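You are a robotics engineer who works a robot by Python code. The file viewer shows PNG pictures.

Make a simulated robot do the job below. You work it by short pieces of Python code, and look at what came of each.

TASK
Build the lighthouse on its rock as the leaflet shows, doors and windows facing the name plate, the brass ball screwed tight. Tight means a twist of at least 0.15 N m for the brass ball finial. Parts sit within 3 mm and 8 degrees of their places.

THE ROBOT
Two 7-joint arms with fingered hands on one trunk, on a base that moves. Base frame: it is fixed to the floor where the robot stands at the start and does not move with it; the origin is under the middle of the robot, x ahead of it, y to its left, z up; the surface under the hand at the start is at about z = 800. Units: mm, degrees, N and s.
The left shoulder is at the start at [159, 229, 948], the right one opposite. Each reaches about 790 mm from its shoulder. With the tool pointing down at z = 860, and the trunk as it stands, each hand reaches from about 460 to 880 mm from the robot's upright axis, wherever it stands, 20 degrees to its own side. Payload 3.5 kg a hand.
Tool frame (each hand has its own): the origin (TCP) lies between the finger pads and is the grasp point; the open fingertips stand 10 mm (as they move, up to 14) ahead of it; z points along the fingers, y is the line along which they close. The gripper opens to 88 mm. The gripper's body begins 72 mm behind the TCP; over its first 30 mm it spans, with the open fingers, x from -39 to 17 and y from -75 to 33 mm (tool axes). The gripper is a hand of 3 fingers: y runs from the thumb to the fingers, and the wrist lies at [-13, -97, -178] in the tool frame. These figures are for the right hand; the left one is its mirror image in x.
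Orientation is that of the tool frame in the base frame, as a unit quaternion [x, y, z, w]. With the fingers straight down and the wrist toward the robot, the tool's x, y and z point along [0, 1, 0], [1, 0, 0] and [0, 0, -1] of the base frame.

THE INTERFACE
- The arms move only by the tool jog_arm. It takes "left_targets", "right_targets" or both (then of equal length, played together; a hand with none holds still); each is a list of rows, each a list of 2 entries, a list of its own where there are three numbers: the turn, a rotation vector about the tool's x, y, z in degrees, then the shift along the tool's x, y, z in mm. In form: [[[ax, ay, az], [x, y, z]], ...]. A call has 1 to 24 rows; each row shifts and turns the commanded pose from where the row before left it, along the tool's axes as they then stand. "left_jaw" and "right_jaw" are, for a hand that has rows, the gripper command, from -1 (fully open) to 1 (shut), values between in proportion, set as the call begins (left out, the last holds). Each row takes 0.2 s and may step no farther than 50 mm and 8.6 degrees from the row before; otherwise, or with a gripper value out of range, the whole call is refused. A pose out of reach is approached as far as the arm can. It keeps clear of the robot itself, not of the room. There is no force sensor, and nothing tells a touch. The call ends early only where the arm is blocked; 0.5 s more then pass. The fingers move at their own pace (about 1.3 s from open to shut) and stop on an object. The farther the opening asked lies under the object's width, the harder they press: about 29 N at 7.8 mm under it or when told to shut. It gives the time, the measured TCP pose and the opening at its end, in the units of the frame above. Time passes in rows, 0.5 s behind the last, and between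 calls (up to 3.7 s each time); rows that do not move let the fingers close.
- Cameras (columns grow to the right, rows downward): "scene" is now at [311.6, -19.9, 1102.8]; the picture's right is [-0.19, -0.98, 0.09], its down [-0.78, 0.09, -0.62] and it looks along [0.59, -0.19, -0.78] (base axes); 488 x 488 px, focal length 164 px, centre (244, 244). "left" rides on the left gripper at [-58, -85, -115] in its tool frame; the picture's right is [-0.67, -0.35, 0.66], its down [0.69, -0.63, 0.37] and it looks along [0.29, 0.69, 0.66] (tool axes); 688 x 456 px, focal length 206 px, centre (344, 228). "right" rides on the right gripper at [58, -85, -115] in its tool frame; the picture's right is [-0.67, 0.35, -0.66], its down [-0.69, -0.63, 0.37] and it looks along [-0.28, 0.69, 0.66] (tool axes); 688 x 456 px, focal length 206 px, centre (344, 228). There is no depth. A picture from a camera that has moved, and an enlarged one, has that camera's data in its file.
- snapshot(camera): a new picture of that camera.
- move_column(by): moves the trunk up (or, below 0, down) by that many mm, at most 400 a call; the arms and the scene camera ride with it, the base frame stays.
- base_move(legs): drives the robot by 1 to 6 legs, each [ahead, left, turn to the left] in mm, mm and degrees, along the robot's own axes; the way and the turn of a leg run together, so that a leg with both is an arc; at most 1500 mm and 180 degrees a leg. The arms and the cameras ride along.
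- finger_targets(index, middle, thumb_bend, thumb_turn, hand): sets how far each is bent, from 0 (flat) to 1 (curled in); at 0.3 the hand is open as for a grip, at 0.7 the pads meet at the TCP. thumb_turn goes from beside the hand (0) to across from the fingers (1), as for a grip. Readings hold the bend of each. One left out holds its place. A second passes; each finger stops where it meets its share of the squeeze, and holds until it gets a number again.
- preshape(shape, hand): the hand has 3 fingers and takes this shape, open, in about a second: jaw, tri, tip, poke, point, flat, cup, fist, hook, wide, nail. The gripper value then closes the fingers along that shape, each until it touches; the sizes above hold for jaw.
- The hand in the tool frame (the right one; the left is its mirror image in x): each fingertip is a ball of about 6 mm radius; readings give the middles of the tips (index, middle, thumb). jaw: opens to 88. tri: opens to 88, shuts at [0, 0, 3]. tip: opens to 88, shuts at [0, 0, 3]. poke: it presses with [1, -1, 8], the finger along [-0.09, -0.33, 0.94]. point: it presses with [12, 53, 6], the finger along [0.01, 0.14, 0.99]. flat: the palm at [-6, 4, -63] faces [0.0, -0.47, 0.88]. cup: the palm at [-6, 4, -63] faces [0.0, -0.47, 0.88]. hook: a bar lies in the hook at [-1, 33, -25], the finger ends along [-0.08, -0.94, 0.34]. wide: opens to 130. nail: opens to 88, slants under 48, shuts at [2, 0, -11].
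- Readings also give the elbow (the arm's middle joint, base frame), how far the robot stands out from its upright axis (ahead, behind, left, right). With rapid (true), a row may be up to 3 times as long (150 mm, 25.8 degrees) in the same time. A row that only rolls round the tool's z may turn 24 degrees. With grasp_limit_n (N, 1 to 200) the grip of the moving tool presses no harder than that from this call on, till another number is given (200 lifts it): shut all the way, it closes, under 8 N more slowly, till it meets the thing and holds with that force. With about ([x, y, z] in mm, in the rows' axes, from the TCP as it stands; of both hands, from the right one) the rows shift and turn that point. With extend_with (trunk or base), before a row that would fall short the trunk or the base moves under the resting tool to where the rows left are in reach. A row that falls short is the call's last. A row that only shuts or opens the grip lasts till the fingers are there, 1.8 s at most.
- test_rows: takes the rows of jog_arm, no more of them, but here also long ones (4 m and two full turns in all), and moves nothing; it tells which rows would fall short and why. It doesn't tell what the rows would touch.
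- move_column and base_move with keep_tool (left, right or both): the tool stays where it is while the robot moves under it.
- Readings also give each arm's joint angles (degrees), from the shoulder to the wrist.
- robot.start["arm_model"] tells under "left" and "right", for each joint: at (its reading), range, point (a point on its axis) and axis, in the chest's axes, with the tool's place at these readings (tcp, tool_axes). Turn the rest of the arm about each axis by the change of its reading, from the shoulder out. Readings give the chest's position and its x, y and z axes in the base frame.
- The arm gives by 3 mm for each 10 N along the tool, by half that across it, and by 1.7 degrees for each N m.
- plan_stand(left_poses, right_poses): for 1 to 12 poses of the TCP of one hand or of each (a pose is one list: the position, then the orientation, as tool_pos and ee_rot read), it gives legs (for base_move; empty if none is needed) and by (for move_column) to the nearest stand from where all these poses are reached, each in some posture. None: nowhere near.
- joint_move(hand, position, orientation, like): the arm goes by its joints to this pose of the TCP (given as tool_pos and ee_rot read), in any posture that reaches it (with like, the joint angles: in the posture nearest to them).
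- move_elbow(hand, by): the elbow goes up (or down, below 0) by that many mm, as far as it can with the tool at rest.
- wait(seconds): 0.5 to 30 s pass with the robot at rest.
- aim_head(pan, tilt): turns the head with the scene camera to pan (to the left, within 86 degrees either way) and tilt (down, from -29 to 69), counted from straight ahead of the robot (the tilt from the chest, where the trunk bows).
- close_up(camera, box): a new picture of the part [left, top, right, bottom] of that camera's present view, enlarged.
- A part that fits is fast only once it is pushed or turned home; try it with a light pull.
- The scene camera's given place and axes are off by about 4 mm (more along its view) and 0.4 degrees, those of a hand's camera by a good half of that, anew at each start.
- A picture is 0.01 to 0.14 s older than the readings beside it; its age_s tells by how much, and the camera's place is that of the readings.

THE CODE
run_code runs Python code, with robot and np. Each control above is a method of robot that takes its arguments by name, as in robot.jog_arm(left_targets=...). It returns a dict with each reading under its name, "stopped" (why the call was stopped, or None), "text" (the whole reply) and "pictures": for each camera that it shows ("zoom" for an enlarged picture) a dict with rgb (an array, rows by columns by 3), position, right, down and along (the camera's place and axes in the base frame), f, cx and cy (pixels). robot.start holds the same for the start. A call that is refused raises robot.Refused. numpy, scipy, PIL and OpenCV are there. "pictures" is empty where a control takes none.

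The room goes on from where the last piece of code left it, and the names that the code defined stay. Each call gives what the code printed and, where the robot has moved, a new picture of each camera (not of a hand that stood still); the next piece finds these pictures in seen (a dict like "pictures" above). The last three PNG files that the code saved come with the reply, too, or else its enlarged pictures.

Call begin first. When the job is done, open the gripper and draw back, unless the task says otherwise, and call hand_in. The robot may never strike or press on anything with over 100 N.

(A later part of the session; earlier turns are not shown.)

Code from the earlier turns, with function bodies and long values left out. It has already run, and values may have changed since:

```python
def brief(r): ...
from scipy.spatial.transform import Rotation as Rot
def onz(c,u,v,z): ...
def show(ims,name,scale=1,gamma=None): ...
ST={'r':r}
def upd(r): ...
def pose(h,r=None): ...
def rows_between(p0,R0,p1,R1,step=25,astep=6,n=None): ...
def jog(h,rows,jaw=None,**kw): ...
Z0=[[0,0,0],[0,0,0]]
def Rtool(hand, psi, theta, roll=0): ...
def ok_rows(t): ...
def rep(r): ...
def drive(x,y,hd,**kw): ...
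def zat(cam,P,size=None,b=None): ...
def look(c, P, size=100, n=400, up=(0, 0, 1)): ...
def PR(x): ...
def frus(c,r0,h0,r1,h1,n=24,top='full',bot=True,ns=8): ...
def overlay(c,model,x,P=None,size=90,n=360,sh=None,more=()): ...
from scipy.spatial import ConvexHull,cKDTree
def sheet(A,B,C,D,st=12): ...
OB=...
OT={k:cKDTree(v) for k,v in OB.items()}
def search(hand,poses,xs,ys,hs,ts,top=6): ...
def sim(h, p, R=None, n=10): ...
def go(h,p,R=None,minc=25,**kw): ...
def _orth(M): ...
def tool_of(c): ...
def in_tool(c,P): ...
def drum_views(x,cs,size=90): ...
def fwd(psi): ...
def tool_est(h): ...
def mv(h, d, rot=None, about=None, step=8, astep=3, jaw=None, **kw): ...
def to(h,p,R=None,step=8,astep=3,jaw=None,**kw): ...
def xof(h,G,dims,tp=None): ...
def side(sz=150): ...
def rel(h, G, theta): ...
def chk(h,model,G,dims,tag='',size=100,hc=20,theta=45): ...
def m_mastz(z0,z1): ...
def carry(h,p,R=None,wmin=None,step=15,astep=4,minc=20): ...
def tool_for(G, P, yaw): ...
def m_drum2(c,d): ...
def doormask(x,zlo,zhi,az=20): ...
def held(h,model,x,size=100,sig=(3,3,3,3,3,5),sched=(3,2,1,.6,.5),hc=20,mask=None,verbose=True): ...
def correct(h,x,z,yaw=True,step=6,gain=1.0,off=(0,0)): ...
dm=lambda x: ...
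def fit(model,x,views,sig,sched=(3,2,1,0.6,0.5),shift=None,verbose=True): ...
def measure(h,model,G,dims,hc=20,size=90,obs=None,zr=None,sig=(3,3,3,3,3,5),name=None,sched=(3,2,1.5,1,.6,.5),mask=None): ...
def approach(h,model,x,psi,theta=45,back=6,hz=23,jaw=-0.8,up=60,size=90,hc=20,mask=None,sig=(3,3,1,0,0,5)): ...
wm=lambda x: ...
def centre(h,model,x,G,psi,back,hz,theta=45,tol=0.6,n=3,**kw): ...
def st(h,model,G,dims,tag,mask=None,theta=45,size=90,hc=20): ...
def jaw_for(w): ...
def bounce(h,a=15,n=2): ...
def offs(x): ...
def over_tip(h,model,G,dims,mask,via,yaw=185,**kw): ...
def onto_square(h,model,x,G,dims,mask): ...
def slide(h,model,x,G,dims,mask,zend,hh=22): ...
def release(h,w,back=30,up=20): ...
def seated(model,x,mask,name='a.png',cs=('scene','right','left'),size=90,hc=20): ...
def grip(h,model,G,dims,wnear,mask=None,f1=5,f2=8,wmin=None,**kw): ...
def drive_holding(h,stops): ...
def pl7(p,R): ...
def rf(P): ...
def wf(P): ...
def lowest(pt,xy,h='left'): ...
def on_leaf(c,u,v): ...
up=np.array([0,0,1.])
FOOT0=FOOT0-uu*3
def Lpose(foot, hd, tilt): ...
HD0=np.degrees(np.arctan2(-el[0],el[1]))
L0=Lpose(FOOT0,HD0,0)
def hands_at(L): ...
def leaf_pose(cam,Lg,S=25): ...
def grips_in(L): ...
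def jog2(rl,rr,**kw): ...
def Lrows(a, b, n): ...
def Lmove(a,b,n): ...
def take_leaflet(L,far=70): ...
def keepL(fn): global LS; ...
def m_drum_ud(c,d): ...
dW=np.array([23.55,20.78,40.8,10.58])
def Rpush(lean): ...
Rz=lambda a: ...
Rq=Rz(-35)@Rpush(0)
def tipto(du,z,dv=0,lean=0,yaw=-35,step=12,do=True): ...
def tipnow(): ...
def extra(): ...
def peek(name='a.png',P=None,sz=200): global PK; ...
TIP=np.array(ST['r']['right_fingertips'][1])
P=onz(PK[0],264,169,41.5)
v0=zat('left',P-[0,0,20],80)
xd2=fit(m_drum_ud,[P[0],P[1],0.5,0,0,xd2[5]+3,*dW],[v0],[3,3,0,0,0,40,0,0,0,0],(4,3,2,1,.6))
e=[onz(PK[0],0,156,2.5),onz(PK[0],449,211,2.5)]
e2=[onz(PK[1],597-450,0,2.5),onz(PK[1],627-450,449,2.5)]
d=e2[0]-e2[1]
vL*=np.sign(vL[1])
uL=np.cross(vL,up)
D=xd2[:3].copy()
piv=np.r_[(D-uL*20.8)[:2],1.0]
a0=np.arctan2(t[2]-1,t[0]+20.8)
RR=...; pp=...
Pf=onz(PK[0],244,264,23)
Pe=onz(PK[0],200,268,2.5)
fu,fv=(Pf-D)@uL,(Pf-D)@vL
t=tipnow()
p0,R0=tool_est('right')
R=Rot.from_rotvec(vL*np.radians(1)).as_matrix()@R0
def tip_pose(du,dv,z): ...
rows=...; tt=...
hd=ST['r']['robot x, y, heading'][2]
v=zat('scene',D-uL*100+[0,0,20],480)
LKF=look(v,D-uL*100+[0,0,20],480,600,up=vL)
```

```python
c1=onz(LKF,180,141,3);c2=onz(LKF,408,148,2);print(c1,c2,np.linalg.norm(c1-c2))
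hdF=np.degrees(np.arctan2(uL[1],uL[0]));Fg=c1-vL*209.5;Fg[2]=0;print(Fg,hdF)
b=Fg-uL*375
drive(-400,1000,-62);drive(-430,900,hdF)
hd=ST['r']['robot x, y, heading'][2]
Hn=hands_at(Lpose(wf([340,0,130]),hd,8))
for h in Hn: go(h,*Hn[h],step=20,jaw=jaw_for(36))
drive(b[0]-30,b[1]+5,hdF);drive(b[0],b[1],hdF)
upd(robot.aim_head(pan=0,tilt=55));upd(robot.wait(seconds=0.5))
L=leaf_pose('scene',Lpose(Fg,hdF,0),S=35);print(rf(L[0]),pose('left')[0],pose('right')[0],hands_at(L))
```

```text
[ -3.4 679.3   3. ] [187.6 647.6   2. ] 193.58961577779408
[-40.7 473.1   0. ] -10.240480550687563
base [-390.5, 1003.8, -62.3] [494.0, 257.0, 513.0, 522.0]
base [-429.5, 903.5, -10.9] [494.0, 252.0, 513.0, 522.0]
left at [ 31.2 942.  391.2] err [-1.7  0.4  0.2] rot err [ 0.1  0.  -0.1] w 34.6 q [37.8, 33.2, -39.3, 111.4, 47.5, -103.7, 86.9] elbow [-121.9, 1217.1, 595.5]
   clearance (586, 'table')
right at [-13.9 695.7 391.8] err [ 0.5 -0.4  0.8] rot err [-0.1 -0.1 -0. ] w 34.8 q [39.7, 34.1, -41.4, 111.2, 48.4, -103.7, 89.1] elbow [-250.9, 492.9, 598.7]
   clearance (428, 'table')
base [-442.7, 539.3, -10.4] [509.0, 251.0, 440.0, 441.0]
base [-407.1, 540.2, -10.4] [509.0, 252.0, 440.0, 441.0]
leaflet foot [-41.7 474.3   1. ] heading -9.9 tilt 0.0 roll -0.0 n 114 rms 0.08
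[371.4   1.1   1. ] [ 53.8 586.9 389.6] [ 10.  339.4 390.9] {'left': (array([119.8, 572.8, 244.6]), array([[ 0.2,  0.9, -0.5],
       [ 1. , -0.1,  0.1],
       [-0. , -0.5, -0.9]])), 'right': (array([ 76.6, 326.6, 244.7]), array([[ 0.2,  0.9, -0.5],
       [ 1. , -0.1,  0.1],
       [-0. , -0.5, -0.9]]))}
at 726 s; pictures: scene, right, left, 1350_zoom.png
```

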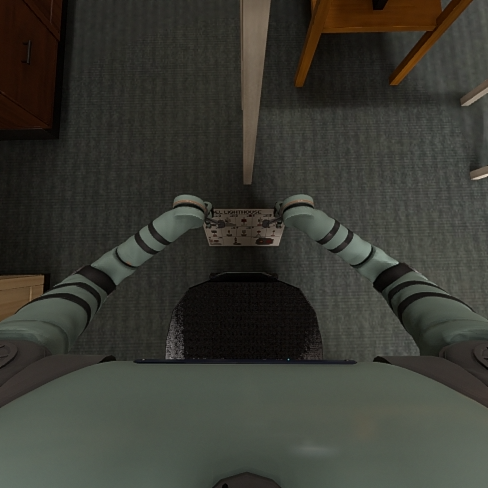

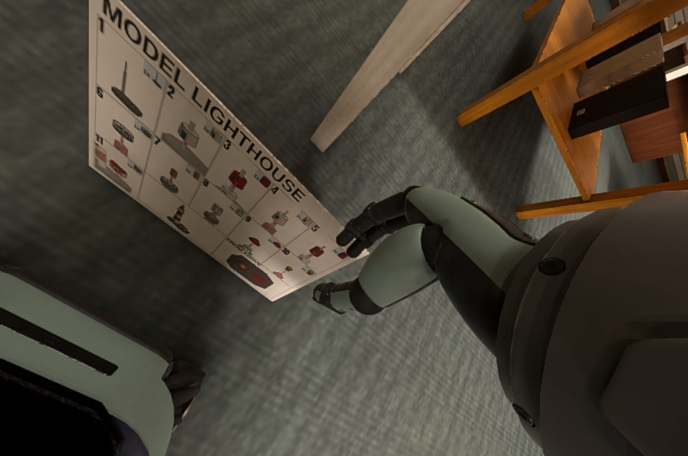

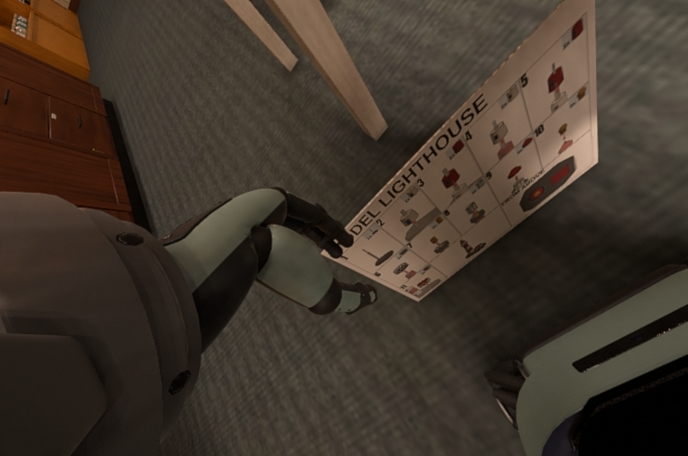

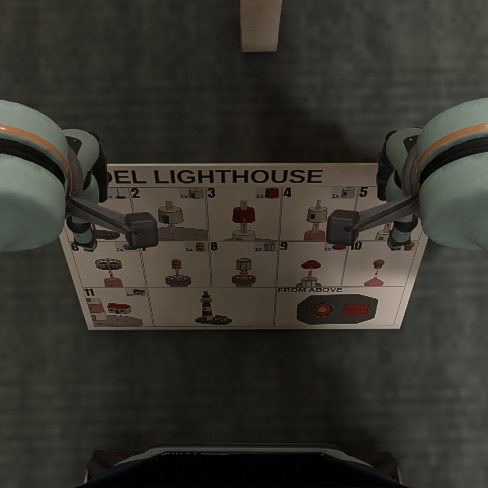

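```python
L=(np.r_[L[0][:2],0.5],L[1]);Hn=hands_at(L)
for h in Hn: p,R=Hn[h];to(h,p-R[:,2]*80,R,step=15)
take_leaflet(L)
L=leaf_pose('scene',L);print(grips_in(L));hdL=Rot.from_matrix(L[1]).as_euler('ZYX',degrees=True)[0]
LS=Lmove((L[0],hdL,0),(L[0],hdL,10),14)
LS=Lmove(LS,(L[0]+[0,0,4],hdL,19),14)
LS=Lmove(LS,(L[0]+[0,0,55],hdL,19),12)
upd(robot.wait(seconds=2))
Pd=LS[0]+fwd(hdL)*120+[0,0,50]
v=zat('scene',Pd,480);show([look(v,Pd,480,600,up=fwd(hdL))],'a.png',gamma=0.6)
try: L=leaf_pose('scene',Lpose(*LS));print(grips_in(L))
except Exception as e: print('no match')
```

```text
left at [159.2 564.7 315.2] err [ 0.  -1.2  1.8] [ 0.  -0.3 -0.2] w 34.6 q [56.7, 23.9, -38.9, 67.8, 52.0, -83.9, 65.2] (295, 'table')
right at [117.2 319.3 314. ] err [ 1.3 -0.3  0.6] [-0.1 -0.   0.1] w 34.8 q [58.2, 24.5, -40.9, 66.7, 53.6, -83.0, 64.8] (275, 'table')
left at [140.5 570.9 283.7] err [-1.4  2.   0.6] [0.2 0.3 0.3] w 34.6 q [54.9, 22.4, -40.4, 63.5, 48.8, -78.0, 63.4] (329, 'table')
right at [ 98.3 322.6 284. ] err [-0.5 -0.1  0.8] [-0.1 -0.  -0. ] w 34.8 q [56.0, 23.1, -42.5, 63.6, 49.8, -77.2, 63.3] (312, 'table')
left at [120.  571.4 243.5] err [ 0.2 -1.4 -0.7] [-0.3  0.2 -0.1] w 34.6 q [53.6, 19.8, -42.6, 56.5, 44.2, -68.4, 60.0] (372, 'table')
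right at [ 75.7 326.3 243.9] err [-0.9 -0.3 -0.2] [-0.2 -0.   0.1] w 34.8 q [54.5, 20.2, -44.6, 56.2, 45.1, -68.1, 60.4] (357, 'table')
[[-4.7, 3.1, 3.4], [6.7, 4.4, 2.9], [0.3, -5.6, 2.4]] [[4.7, 2.1, 4.2], [-10.7, 2.9, 1.7], [0.1, -6.5, 1.6]]
leaflet foot [-42.5 475.3   0.8] heading -10.5 tilt 0.2 roll 0.0 n 135 rms 0.07
{'left': [1.4, -0.9, -1.5], 'right': [1.8, 0.3, -1.5]}
hands [77.1, 578.8, 264.7] [31.3, 335.4, 266.5] elbows [-98.5, 813.7, 584.4] [-211.0, 171.8, 587.5]
hands [35.2, 586.6, 281.8] [-10.1, 342.0, 280.1] elbows [-149.4, 845.3, 582.4] [-266.8, 158.0, 583.1]
hands [33.7, 586.3, 331.8] [-8.8, 342.6, 332.7] elbows [-156.0, 860.8, 582.7] [-280.5, 148.5, 586.0]
no match
at 751 s; pictures: scene, right, left, a.png
```

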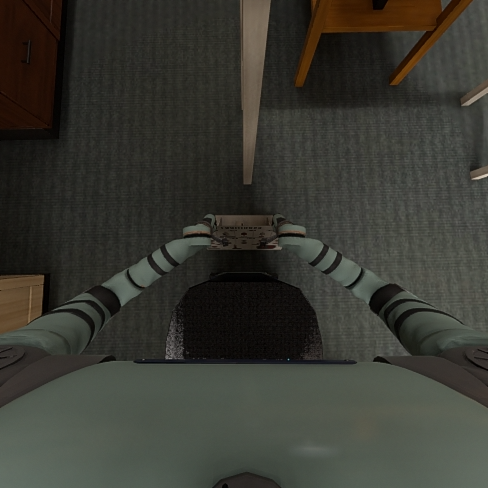

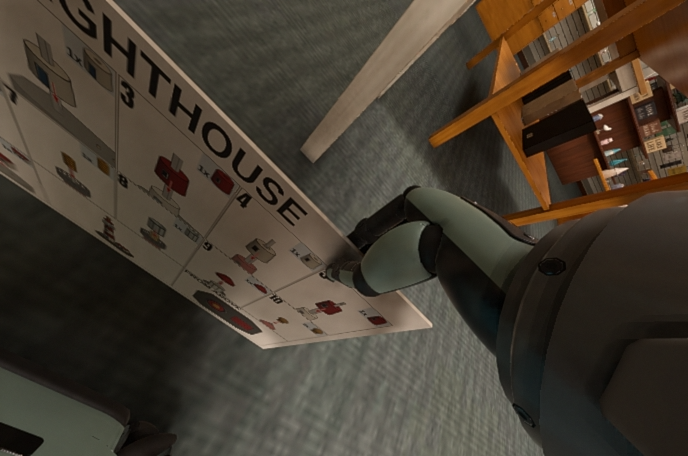

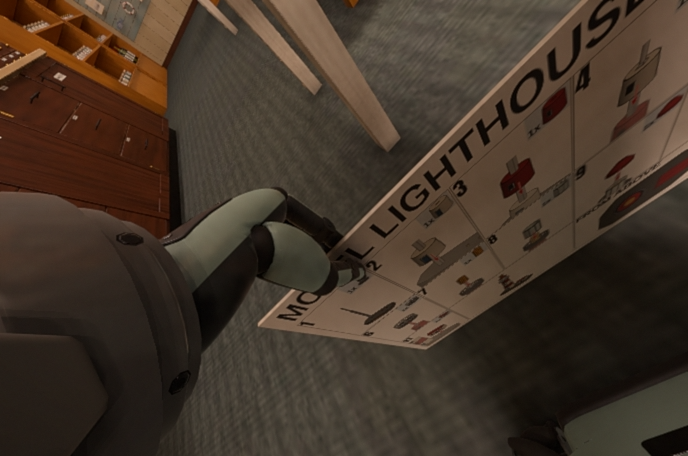

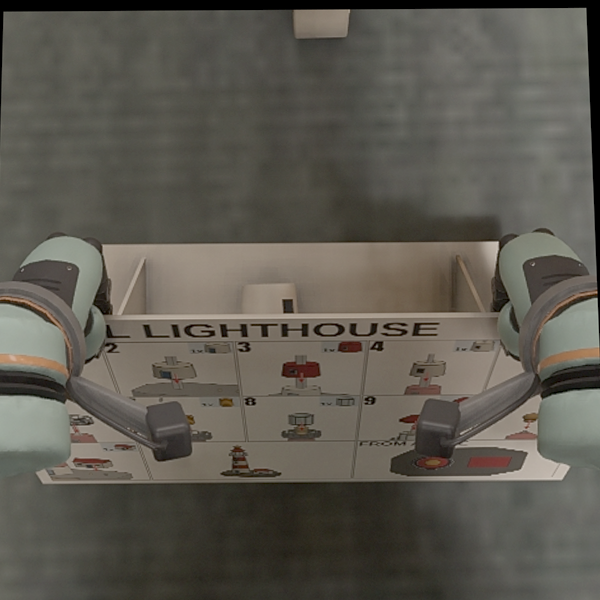

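```python
LS=Lmove(LS,(LS[0]+[0,0,125]+fwd(LS[1])*25,LS[1],19),22)
keepL(lambda:upd(robot.move_column(by=190)))
LS=Lmove(LS,(LS[0]+[0,0,150],LS[1],19),22)
def seeplate(name):
    upd(robot.wait(seconds=0.5));Pd=LS[0]+fwd(LS[1])*120+[0,0,50]
    v=zat('scene',Pd,480);show([look(v,Pd,480,400,up=fwd(LS[1]))],name,gamma=0.6)
keepL(lambda:upd(robot.move_column(by=187)))
LS=Lmove(LS,(LS[0]+[0,0,165]-fwd(LS[1])*8,LS[1],19),24)
upd(robot.aim_head(pan=0,tilt=45));upd(robot.wait(seconds=1))
L=leaf_pose('scene',Lpose(*LS));print(grips_in(L))
v=zat('scene',[170,450,20],700);show([look(v,[170,450,20],700,400,up=fwd(LS[1]))],'a.png',gamma=0.6)
```

```text
hands [57.9, 582.7, 457.3] [12.7, 337.4, 457.8] elbows [-149.2, 843.1, 579.4] [-263.9, 156.5, 584.8]
model (array([-17. , 471.2, 369.2]), np.float64(-10.503780537909138), 19) robot frame [396.2   2.6 369.2] spacing 249.15481549868906
hands [57.7, 583.1, 796.7] [14.4, 338.2, 797.9] elbows [-163.2, 789.7, 837.3] [-263.4, 227.1, 833.0]
model (array([-16.8, 471. , 705.9]), np.float64(-10.503780537909138), 19) robot frame [396.5   2.5 705.9] spacing 248.39344433164152
hands [51.6, 584.9, 1147.6] [7.4, 339.5, 1149.5] elbows [-60.3, 872.2, 1239.4] [-197.8, 108.1, 1240.4]
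leaflet foot [-51.9 476.6 877.8] heading -10.4 tilt 13.7 roll -0.3 n 142 rms 0.07
{'left': [0.8, -1.2, 0.2], 'right': [2.6, 0.1, -1.0]}
at 775 s; pictures: scene, right, left, a.png
```

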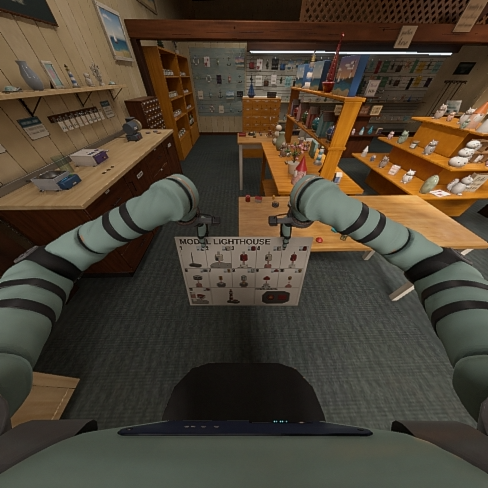

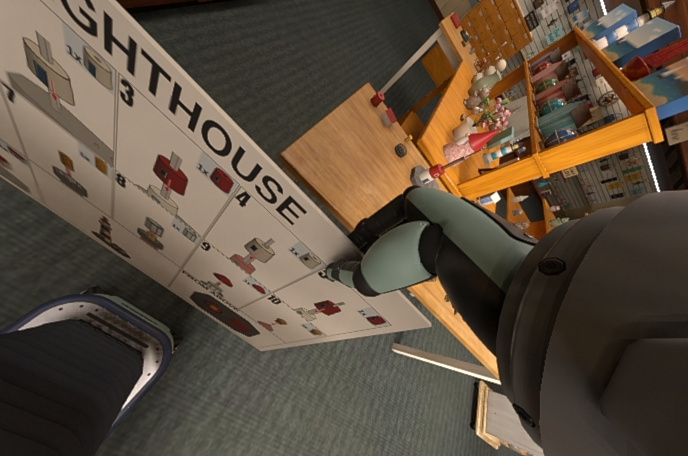

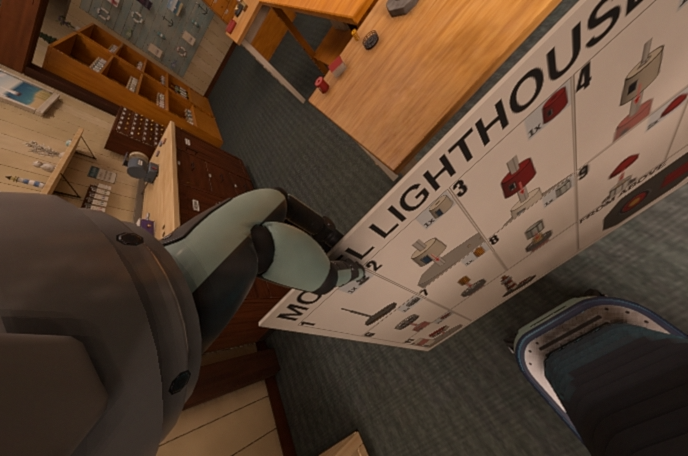

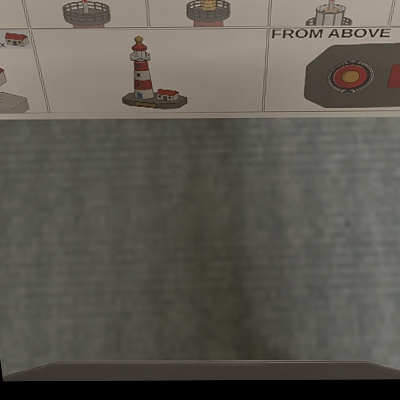

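```python
b=FOOT0-fwd(HD0)*388
keepL(lambda:drive(b[0]-395,b[1]+62,HD0))
keepL(lambda:drive(b[0],b[1],HD0))
upd(robot.aim_head(pan=0,tilt=35));upd(robot.wait(seconds=2))
L=leaf_pose('scene',Lpose(*LS));print(grips_in(L))
LS=Lmove(LS,(FOOT0+[0,0,25]+fwd(HD0)*8,HD0,17),16)
LS=Lmove(LS,(FOOT0+[0,0,8]+fwd(HD0)*6,HD0,10),14)
L=leaf_pose('scene',Lpose(*LS))
LS=Lmove(LS,(FOOT0+[0,0,0.5]+fwd(HD0)*3,HD0,8),8);upd(robot.wait(seconds=4))
LS=Lmove(LS,(LS[0],HD0,0),24);upd(robot.wait(seconds=1))
L=leaf_pose('scene',Lpose(*LS));print(grips_in(L),FOOT0,HD0)
```

```text
base [-389.6, 262.7, -8.9] [494.0, 262.0, 462.0, 458.0]
model (array([ -4.3, 205.1, 871.4]), np.float64(-9.003780537909138), 19) robot frame [389.5   2.7 871.4] spacing 249.33014159408702
base [4.3, 197.7, -8.8] [496.0, 254.0, 461.0, 459.0]
model (array([392.4, 137. , 870.2]), np.float64(-8.90378053790914), 19) robot frame [392.8  -0.6 870.2] spacing 249.19825184183395
leaflet foot [369.5 140.8 876.5] heading -8.8 tilt 14.8 roll -0.2 n 143 rms 0.08
{'left': [0.7, -1.3, 0.2], 'right': [1.8, -1.2, -1.0]}
hands [477.7, 247.9, 1099.5] [440.1, 0.3, 1101.3] elbows [334.8, 523.2, 1203.5] [220.6, -222.0, 1200.6]
hands [507.8, 244.0, 1074.2] [471.0, -3.6, 1074.6] elbows [340.7, 501.1, 1197.8] [234.2, -197.8, 1196.7]
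leaflet foot [389.4 135.7 810.5] heading -8.9 tilt 9.7 roll -0.2 n 147 rms 0.07
hands [514.2, 242.2, 1062.6] [476.3, -3.9, 1064.5] elbows [342.6, 496.6, 1192.9] [235.8, -196.9, 1192.1]
hands [549.3, 236.8, 1046.2] [511.5, -8.5, 1046.1] elbows [354.8, 457.8, 1205.7] [260.9, -158.6, 1204.3]
leaflet foot [391.4 137.  800.4] heading -9.0 tilt 1.0 roll -0.0 n 146 rms 0.07
{'left': [1.3, -1.4, -0.1], 'right': [2.9, -0.3, -0.7]} [387.6 135.3 800. ] -8.824334532896646
at 803 s; pictures: scene, right, left, 1426_zoom.png, 1434_zoom.png, 1442_zoom.png
```

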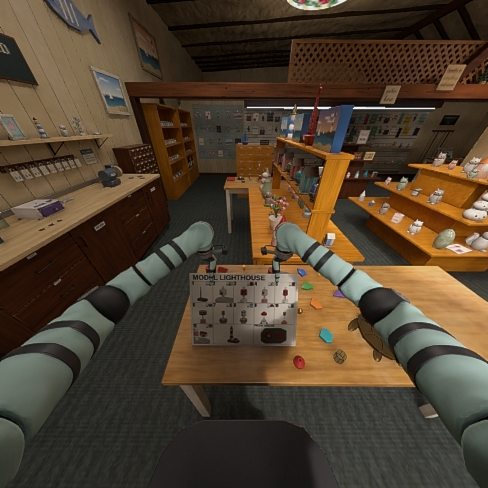

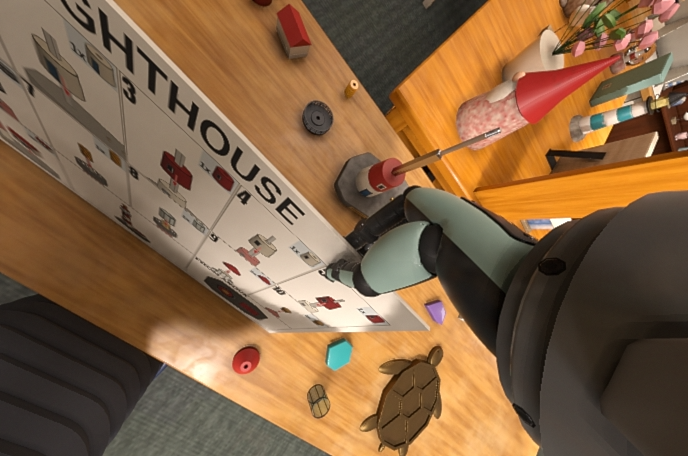

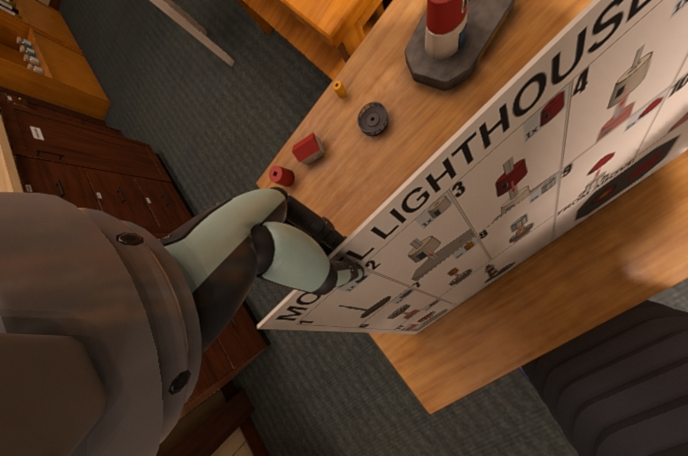

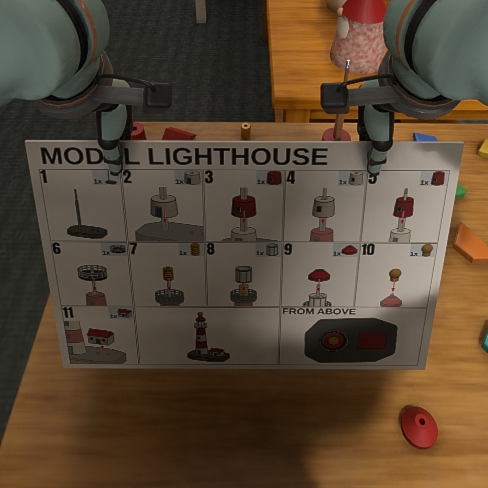

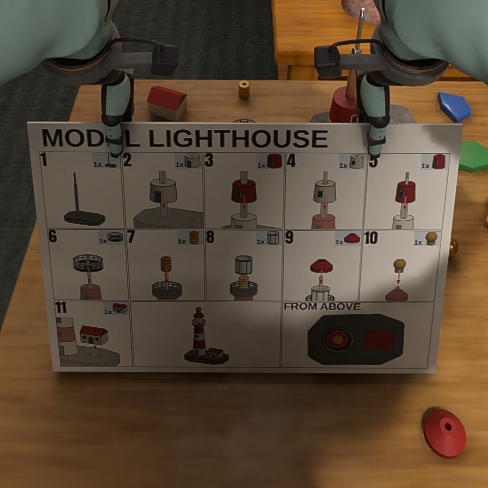

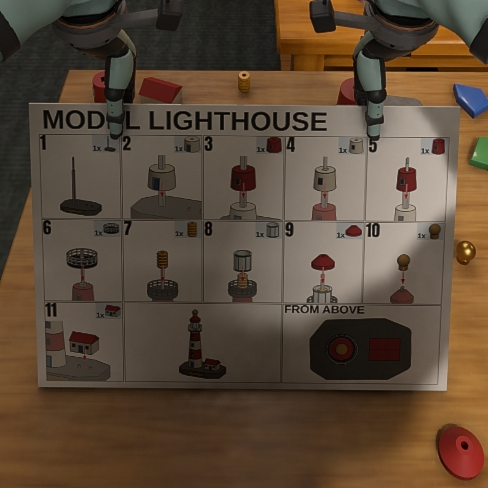

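```python
LS=Lmove(LS,(LS[0],HD0,-0.8),4)
jog2([Z0],[Z0],left_jaw=jaw_for(40),right_jaw=jaw_for(40))
jog2([[[0,0,0],[0,0,-12]]]*5,[[[0,0,0],[0,0,-12]]]*5)
LT=leaf_pose('scene',L0)
hd=ST['r']['robot x, y, heading'][2]
for h,sg in [('left',1),('right',-1)]:
    p,R=pose(h);go(h,p+[-20,0,100],R,step=20)
    go(h,wf([540,sg*220,1330]),Rtool(h,hd-sg*65,40),step=25,jaw=-1)
drive(-230,230,-9);drive(-230,880,-9);drive(-230,880,-97);drive(760,880,-97)
brief(upd(robot.move_column(by=-130)))
drive(800,720,-105)
upd(robot.aim_head(pan=-8,tilt=42));upd(robot.wait(seconds=0.5))
Pd=[540,140,825];vs=[zat(c,Pd,200) for c in ['scene','left']];PK=[look(v,Pd,220,450) for v in vs];show(PK,'a.png',gamma=0.7)
```

```text
hands [551.8, 236.5, 1044.4] [514.6, -8.8, 1045.2] elbows [352.2, 448.4, 1208.8] [262.5, -151.2, 1205.8]
leaflet foot [389.8 137.8 800.2] heading -9.5 tilt 0.0 roll 0.0 n 147 rms 0.06
left at [ 561.9  231.2 1195.6] err [-1.1 -0.8  2.6] rot err [ 0.1 -0.1  0.1] w 38.4 q [80.5, 31.0, -42.0, 63.7, 118.8, -137.7, 93.5] elbow [375.3, 437.4, 1299.4]
   clearance (186, 'leaflet')
left at [ 571.   335.1 1330.6] err [-0.5  2.6  0.6] rot err [ 0.2 -0.  -0.2] w 82.8 q [50.5, 51.4, -4.2, 109.8, 88.3, -101.4, 112.8] elbow [308.5, 590.4, 1224.0]
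   clearance (289, 'leaflet')
right at [ 525.   -14.3 1195.5] err [ 0.3 -0.8 -1. ] rot err [-0.2  0.   0. ] w 38.2 q [80.0, 31.1, -40.9, 63.0, 118.3, -138.6, 91.8] elbow [288.7, -144.0, 1298.9]
   clearance (186, 'leaflet')
right at [ 502.  -102.4 1330.8] err [-2.2 -0.1  0.8] rot err [ 0.4 -0.1 -0.1] w 85.8 q [50.5, 50.7, -4.2, 110.5, 87.7, -102.0, 114.4] elbow [180.3, -275.4, 1221.8]
   clearance (290, 'leaflet')
base [-237.5, 225.4, -8.6] [591.0, 255.0, 515.0, 514.0]
base [-226.6, 894.1, -8.7] [594.0, 262.0, 519.0, 510.0]
base [-230.0, 874.0, -97.2] [594.0, 259.0, 515.0, 514.0]
base [749.4, 895.5, -96.0] [594.0, 254.0, 515.0, 515.0]
{'time': 834.8, 'stopped': None, 'left_tool_pos': [912.7, 337.1, 1202.8], 'left_ee_rot': [0.895, 0.146, -0.416, 0.071], 'left_gripper_width': 82.8, 'right_tool_pos': [473.0, 388.3, 1201.8], 'right_ee_rot': [0.871, -0.247, 0.409, 0.114], 'right_gripper_width': 85.8, 'trunk travel left (down, up)': [-246.0, 208.0], 'robot x, y, heading': [749.3, 895.4, -96.0], 'chest position': [747.5, 887.2, 1170.5]}
base [795.7, 721.7, -105.3] [594.0, 250.0, 574.0, 574.0]
at 839 s; pictures: scene, right, left, a.png
```

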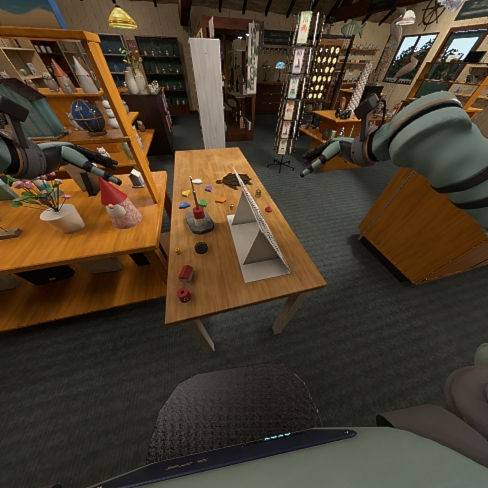

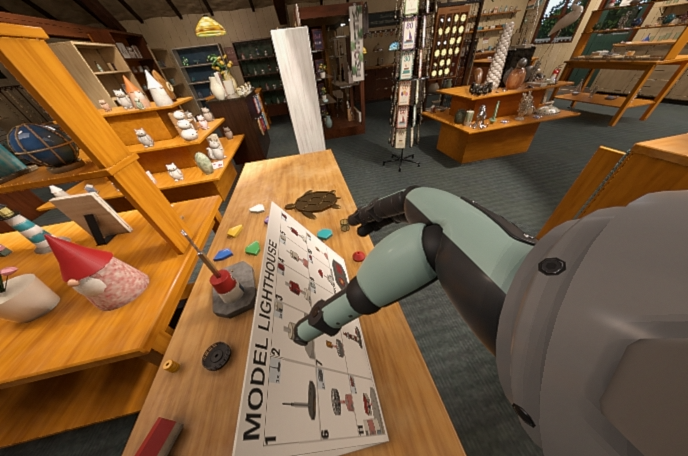

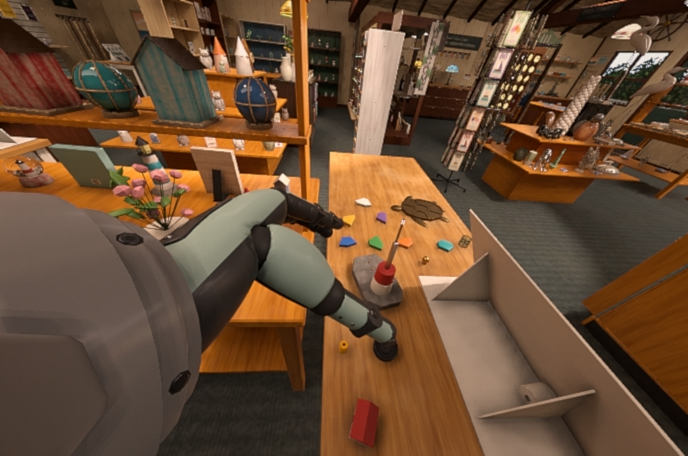

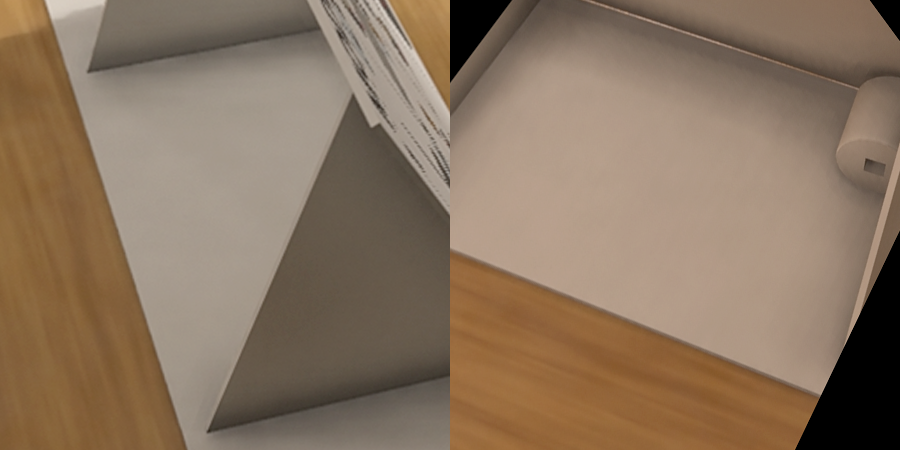

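```python
np.set_printoptions(precision=1)
LT=Lpose(LT[0],-9.5,0);uL=fwd(-9.5);vL=fwd(80.5)
def inL(P): return LT[1].T@(np.asarray(P,float)-LT[0])
Pf=onz(PK[1],424,166,824.5);print('small face',inL(Pf))
def lying(face_small,axis_hd,zc=824.5):
    # pose vector of a drum lying with its small end toward axis_hd; returns bottom centre, tilt vector
    a=fwd(axis_hd)*np.cos(0.067)-up*np.sin(0.067);ax=np.cross(up,a);ax/=np.linalg.norm(ax);rv=ax*np.degrees(np.arccos(a[2]))
    return np.r_[np.asarray(face_small)-a*41.3,rv[:2],0]
def m_out(c,d):
    rb,rt,h,a=d[:4];E=frus(c,rb,0,rt,h,top='full',n=30,ns=14);return E
v=zat('left',Pf-uL*20,90);x0=np.r_[lying(np.r_[Pf[:2],823],-9.5),dW]
xl=fit(m_out,x0,[v],[5,5,0.5,8,8,0,0,0,0,0],(4,3,2,1.5,1,.6));p,R=PR(xl);print('big face',inL(p),'small',inL(p+R[:,2]*41.3),'axis',R[:,2]*100)
show([overlay(v,m_out,xl,p+R[:,2]*20,110,400)],'a.png',gamma=0.6)
TL,TRr=[LT[0]+LT[1]@[153,s*209.5,266] for s in(1,-1)];FL,FR=[LT[0]+LT[1]@[0,s*209.5,3] for s in(1,-1)]
gus=[sheet(*[LT[0]+LT[1]@[u_,s*128,z_] for u_,z_ in [(118,200),(118,200),(182,3),(3,3)]],6) for s in(1,-1)]
OB['leaflet']=np.vstack([sheet(TL,TRr,FR,FL,8)]+gus);OT['leaflet']=cKDTree(OB['leaflet'])
def Rrake(hdg,pitch): return Rtool('left',hdg-90,90)@Rot.from_rotvec([-np.radians(pitch),0,0]).as_matrix()
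R=Rrake(158,15);print(R*100)
tipc=np.array([2,50,2.7]);cen=p+PR(xl)[1][:,2]*22
poses=[(np.r_[cen[:2],853]+uL*d-R@tipc,R) for d in (0,80,170)]
search('left',poses,[720,800,880,960],[660,720],[-95,-110,-125],[150,205],5)
```

```text
small face [ 70.6 102.3  24.3]
[434.69, 232.83, 825.86, 12.76, 94.29, 0.0, 23.55, 20.78, 40.8, 10.58] sd [0.45, 0.11, 0.48, 0.43, 0.2] inl [51] of 118 rms 0.11
big face [ 28.6 101.2  25.6] small [ 69.7 102.4  21.9] axis [ 98.7 -13.4  -9. ]
[[-37.5 -89.6 -24. ]
 [-92.7  36.2   9.7]
 [ -0.   25.9 -96.6]]
(48, (800, 720, -125, 205), (14, 'leaflet'), [([55, 27, -28, 71, 103, -76, -28], 954), ([45, 33, -20, 83, 107, -84, -27], 933), ([34, 41, -11, 90, 116, -90, -29], 929)])
(45, (720, 660, -110, 205), (14, 'leaflet'), [([56, 23, -40, 82, 104, -74, -25], 948), ([48, 31, -33, 92, 109, -81, -25], 934), ([39, 41, -25, 97, 118, -87, -30], 934)])
(45, (880, 720, -125, 150), (14, 'leaflet'), [([71, 22, -29, 64, 101, -77, -21], 932), ([60, 30, -23, 80, 105, -84, -16], 903), ([50, 41, -17, 92, 113, -88, -17], 894)])
(42, (800, 720, -125, 150), (14, 'leaflet'), [([61, 35, -29, 84, 106, -78, -15], 913), ([51, 43, -21, 95, 112, -83, -15], 900), ([39, 51, -11, 101, 121, -88, -19], 899)])
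(41, (720, 720, -110, 205), (14, 'leaflet'), [([60, 17, -31, 65, 107, -84, -34], 958), ([52, 25, -24, 75, 112, -92, -32], 938), ([45, 34, -18, 81, 121, -99, -34], 936)])
at 839 s; pictures: a.png
```

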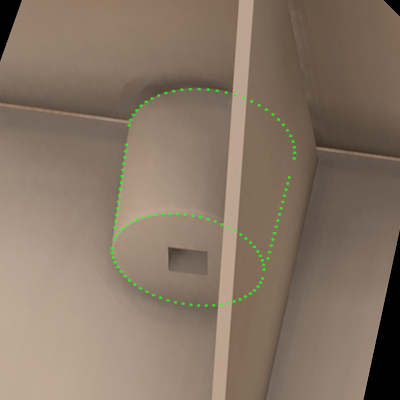

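```python
drive(800,720,-122);brief(upd(robot.move_column(by=-38)))
upd(robot.aim_head(pan=5,tilt=42))
Rk=Rrake(159,15)
def tipL(u_,v_,z_): return LT[0]+LT[1]@[u_,v_,z_]-Rk@tipc
go('left',[760,170,1050],Rtool('left',-235,65),step=20,jaw=-1)
go('left',tipL(230,90,110),Rk,step=20)
go('left',tipL(150,100,72),Rk,step=12,minc=15)
upd(robot.wait(seconds=0.5));tipc=np.mean(ST['r']['left_fingertips'][:2],0);print(tipc)
v=zat('left',p+PR(xl)[1][:,2]*22,90);xl2=fit(m_out,xl,[v],[3,3,1,4,4,0,0,0,0,0],(3,2,1.5,1,.6));p2,R2=PR(xl2);print('big face',inL(p2),'small',inL(p2+R2[:,2]*41.3))
pt,Rt=tool_of(v);print('tips',inL(pt+Rt@tipc))
show([overlay(v,m_out,xl2,p2+R2[:,2]*20,130,400)],'a.png',gamma=0.6)
```

```text
base [803.1, 720.7, -122.1] [593.0, 245.0, 575.0, 573.0]
{'time': 842.0, 'stopped': None, 'left_tool_pos': [706.2, 148.0, 1164.9], 'left_ee_rot': [0.905, -0.058, -0.422, -0.024], 'left_gripper_width': 82.8, 'right_tool_pos': [331.8, 385.7, 1162.8], 'right_ee_rot': [0.793, -0.437, 0.373, 0.203], 'right_gripper_width': 85.8, 'trunk travel left (down, up)': [-208.0, 246.0], 'robot x, y, heading': [803.0, 720.7, -122.0], 'chest position': [791.8, 704.1, 1130.5]}
left at [ 760.7  170.3 1050.5] err [0.7 0.3 0.5] rot err [-0.1  0.1  0. ] w 82.8 q [50.3, 83.9, -22.9, 108.8, 126.4, -74.0, 41.8] elbow [1138.1, 285.1, 1133.7]
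   clearance (233, 'leaflet')
left at [677.8 174.5 899.9] err [-0.1  1.6 -0. ] rot err [ 0.1 -0.3  0. ] w 82.8 q [45.6, 51.1, -23.6, 90.2, 124.1, -83.3, -28.1] elbow [1038.4, 271.3, 990.0]
   clearance (137, 'table')
left at [600.8 195.7 860.1] err [ 0.1 -0.3 -1.8] rot err [ 0.1  0.2 -0. ] w 82.8 q [49.9, 39.5, -29.4, 83.5, 113.3, -77.4, -29.1] elbow [977.4, 277.0, 968.8]
   clearance (81, 'leaflet')
[ 2.2 48.4  3.3]
[437.4, 229.98, 824.6, 7.74, 94.9, 0.0, 23.55, 20.78, 40.8, 10.58] sd [0.38, 0.09, 0.23, 0.31, 0.23] inl [57] of 118 rms 0.09
big face [31.8 98.8 24.4] small [ 72.8 102.3  20.6]
tips [152.3 101.2  68.6]
at 850 s; pictures: scene, right, left, a.png
```

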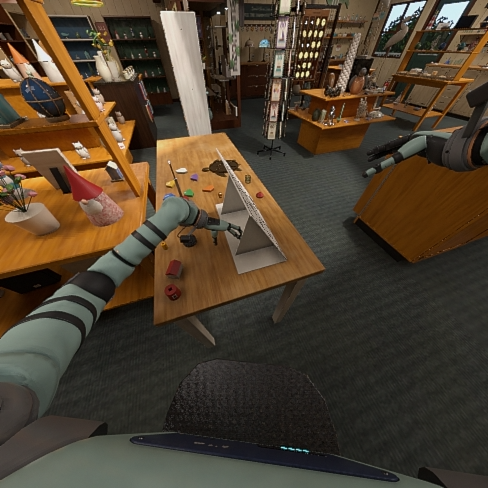

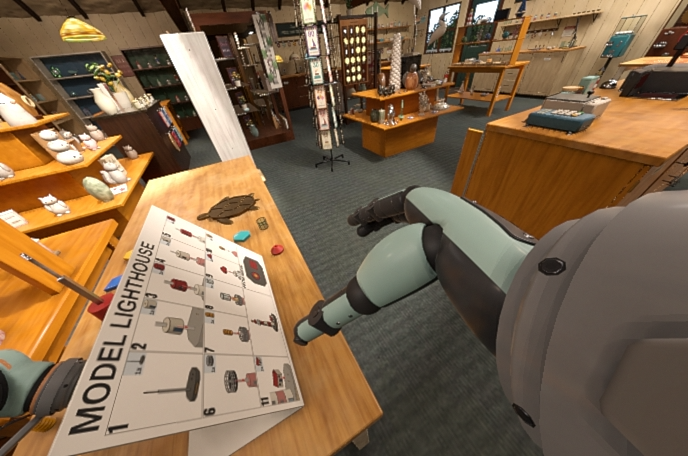

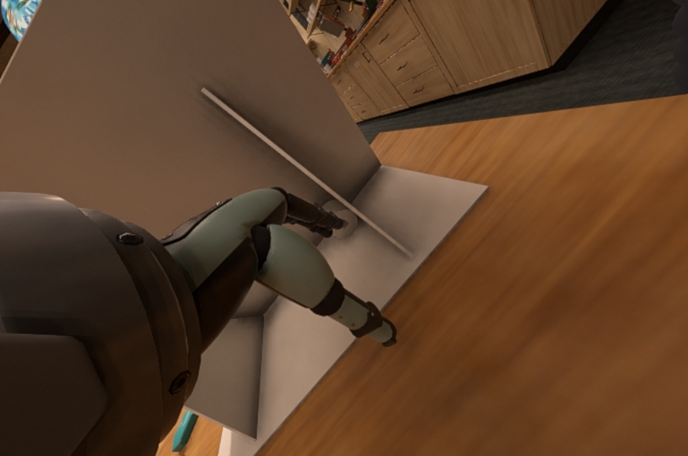

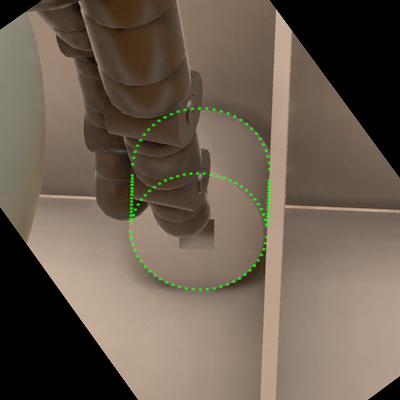

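```python
def tipsL():
    pt,Rt=tool_est('left');return inL(pt+Rt@tipc)
def drumL(guess_small):
    g=LT[0]+LT[1]@guess_small;v=zat('left',g-uL*20,90)
    x=fit(m_out,np.r_[lying(g,-7),dW],[v],[5,4,0.7,6,6,0,0,0,0,0],(5,4,3,2,1.5,1,.6),verbose=False);p2,R2=PR(x)
    print('big',inL(p2),'small',inL(p2+R2[:,2]*41.3),ST['inl'],'tips',tipsL());ST['dv']=overlay(v,m_out,x,p2+R2[:,2]*20,130,400);return inL(p2+R2[:,2]*41.3)
to('left',tipL(85,100.5,59),Rk,step=8);to('left',tipL(60,100.5,57),Rk,step=5)
s0=drumL([72,102,21.5]);ims=[ST['dv']]
t=tipsL();mv('left',[0,0,48-t[2]],step=2);s1=drumL(s0);ims.append(ST['dv'])
mv('left',uL*30,step=4);s2=drumL(s1+[28,0,0]);ims.append(ST['dv'])
show(ims,'a.png',gamma=0.6);print(ST['r']['left_fingertips'])
```

```text
left at [533.9 208.3 852.3] err [-1.4  0.5  2.4] [-0.1 -0.3 -0.1] w 82.8 q [56.8, 30.2, -33.3, 73.4, 107.7, -74.6, -29.4] (26, 'leaflet')
left at [512.2 210.4 845.7] err [ 1.5 -1.5 -2.2] [0.2 0.1 0.4] w 82.8 q [58.7, 26.7, -33.8, 68.7, 106.2, -73.1, -30.9] (15, 'leaflet')
big [31.1 99.5 25. ] small [ 72.2 100.7  21.3] [69] tips [61.8 98.9 55. ]
big [29.6 98.8 23.8] small [ 70.7 100.2  20. ] [68] tips [60.7 98.5 50.1]
big [56.2 99.3 22.4] small [ 97.3 102.7  20. ] [30] tips [90.1 96.7 48.6]
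[[-5.7, 50.2, 2.1], [8.5, 49.5, 3.6], [0.0, -50.7, 2.2]]
at 857 s; pictures: scene, left, a.png
```

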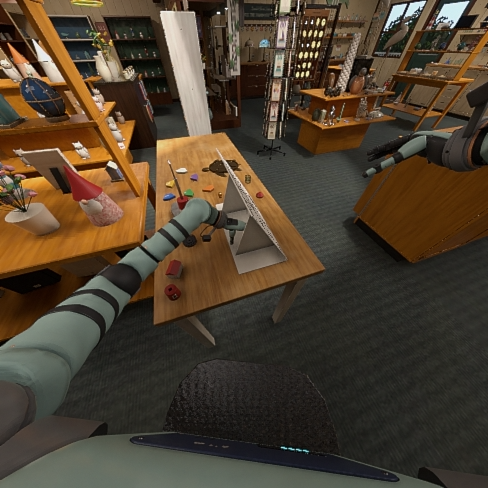

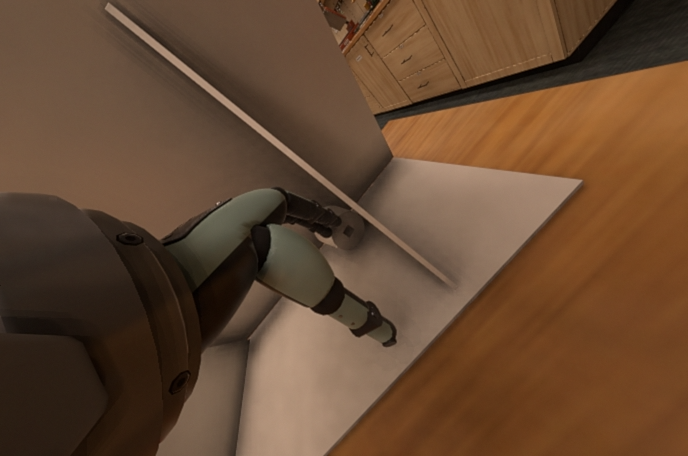

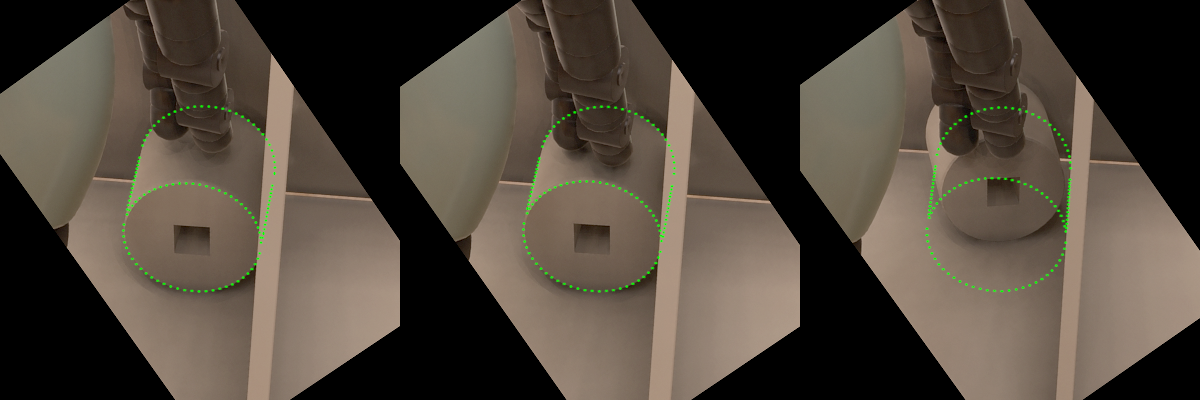

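```python
t=tipsL();mv('left',[0,0,57-t[2]],step=4);s0=drumL([73,100.5,21.5])
t=tipsL();mv('left',uL*(s0[0]-13-t[0])+vL*(s0[1]-0.3-t[1]),step=5)
t=tipsL();mv('left',vL*(s0[1]-0.3-t[1])+[0,0,45.5-t[2]],step=2);s1=drumL(s0);ims=[ST['dv']]
mv('left',uL*8,step=2);s2=drumL(s1+[4,0,0]);ims.append(ST['dv'])
show(ims,'a.png',gamma=0.6);print(ST['r']['left_fingertips'])
```

```text
big [30.4 99.9 23.9] small [ 71.5 103.3  20.9] [43] tips [90.4 96.5 57.7]
big [ 32.8 102.1  24. ] small [ 73.9 106.1  23.7] [34] tips [ 59.3 103.7  49.8]
big [ 35.1 101.8  27. ] small [ 76.2 105.9  25.4] [38] tips [ 65.5 103.6  50.5]
[[-5.7, 50.2, 2.1], [9.2, 49.5, 2.7], [0.3, -50.3, 1.0]]
at 863 s; pictures: scene, left, a.png
```

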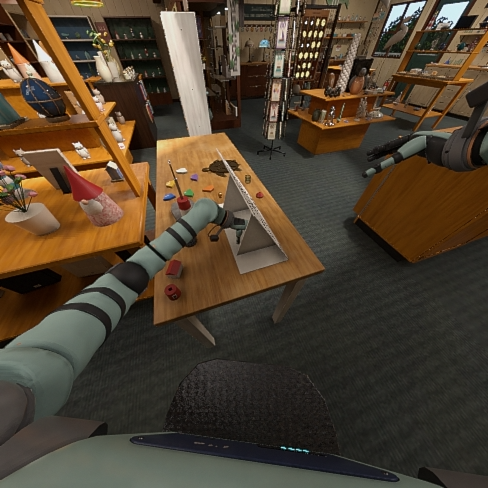

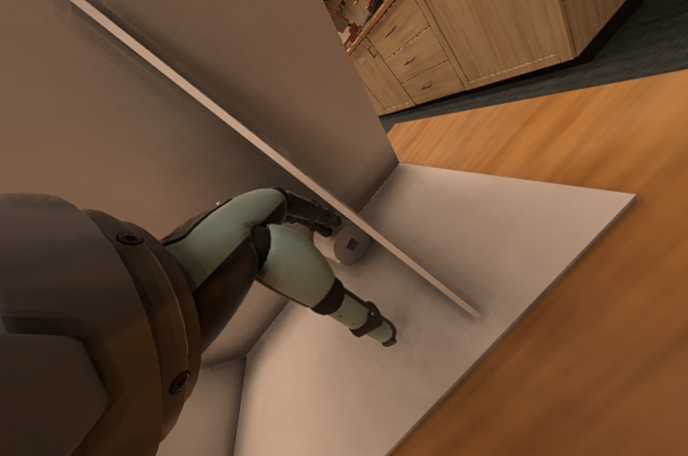

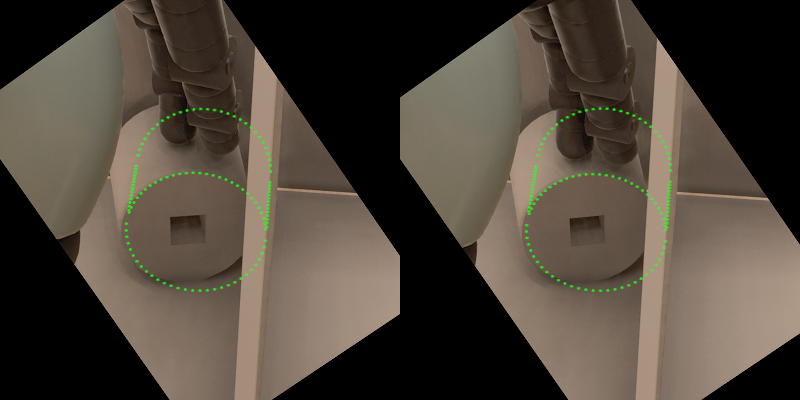

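```python
mv('left',[0,0,3],step=2);print(tipsL())
mv('left',-uL*6+[0,0,0],step=3);print(tipsL())
mv('left',-vL*22,step=2.5);print(tipsL())
mv('left',[0,0,8]+uL*12,step=4);upd(robot.wait(seconds=1.5));print(tipsL())
g=LT[0]+LT[1]@[55,85,23];v=zat('left',g,130);LK=look(v,g,150,500);show([LK],'a.png',gamma=0.6)
```

```text
[ 65.5 103.7  51.9]
[ 59.1 102.5  51.5]
[60.1 81.  50.2]
[70.9 81.5 56. ]
at 870 s; pictures: scene, left, a.png
```

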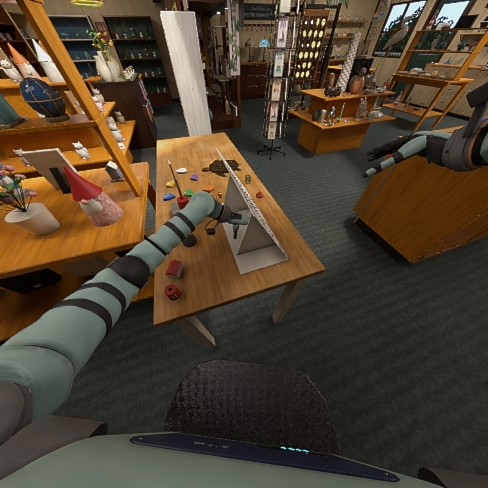

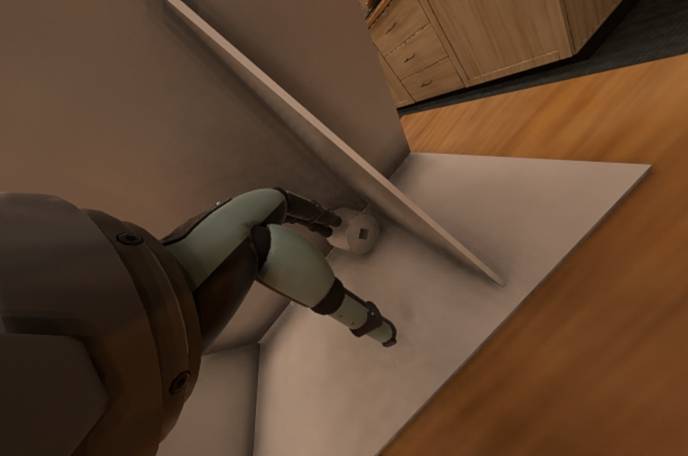

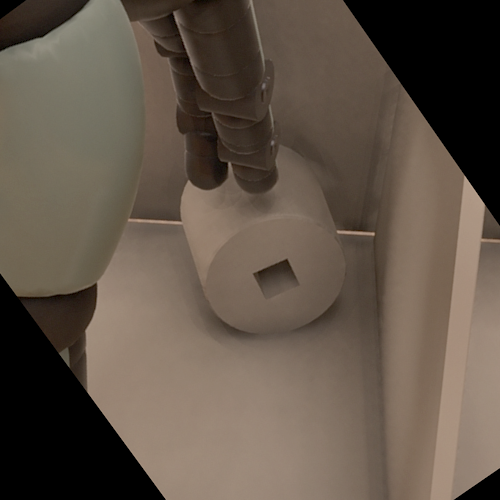

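```python
def drumL2(Pface,hds=(-40,-25,-10,5,20,35),cam='left',verbose=True):
    v=zat(cam,Pface,110);best=None
    for a in hds:
        x=fit(m_out,np.r_[lying(Pface,a),dW],[v],[3,3,0.7,5,5,0,0,0,0,0],(4,3,2,1.5,1,.6),verbose=False)
        if best is None or ST['inl'][0]>best[0]: best=(ST['inl'][0],x)
    x=best[1];p2,R2=PR(x);print('big',inL(p2),'small',inL(p2+R2[:,2]*41.3),'axis heading',round(np.degrees(np.arctan2(R2[1,2],R2[0,2])),1),'inl',best[0])
    ST['dv']=overlay(v,m_out,x,p2+R2[:,2]*20,130,400);return x
xl=drumL2(onz(LK,276,278,823));ims=[ST['dv']]
mv('left',uL*25+[0,0,4],step=6)
r=upd(robot.finger_targets(middle=0.6,hand='left'));r=upd(robot.wait(seconds=1));print(r['left_fingertips'])
tipc=np.array(r['left_fingertips'][0])
p2,R2=PR(xl);c=inL(p2+R2[:,2]*24);print('centre',c,'tip',tipsL());show(ims,'a.png',gamma=0.6)
```

```text
big [28.7 81.5 25. ] small [67.6 94.8 21.2] axis heading 9.5 inl 73
[[-5.7, 50.2, 2.1], [10.3, 17.0, 4.0], [0.1, -49.9, 0.9]]
centre [51.3 89.2 22.8] tip [96.9 89.1 63.2]
at 874 s; pictures: scene, left, a.png
```

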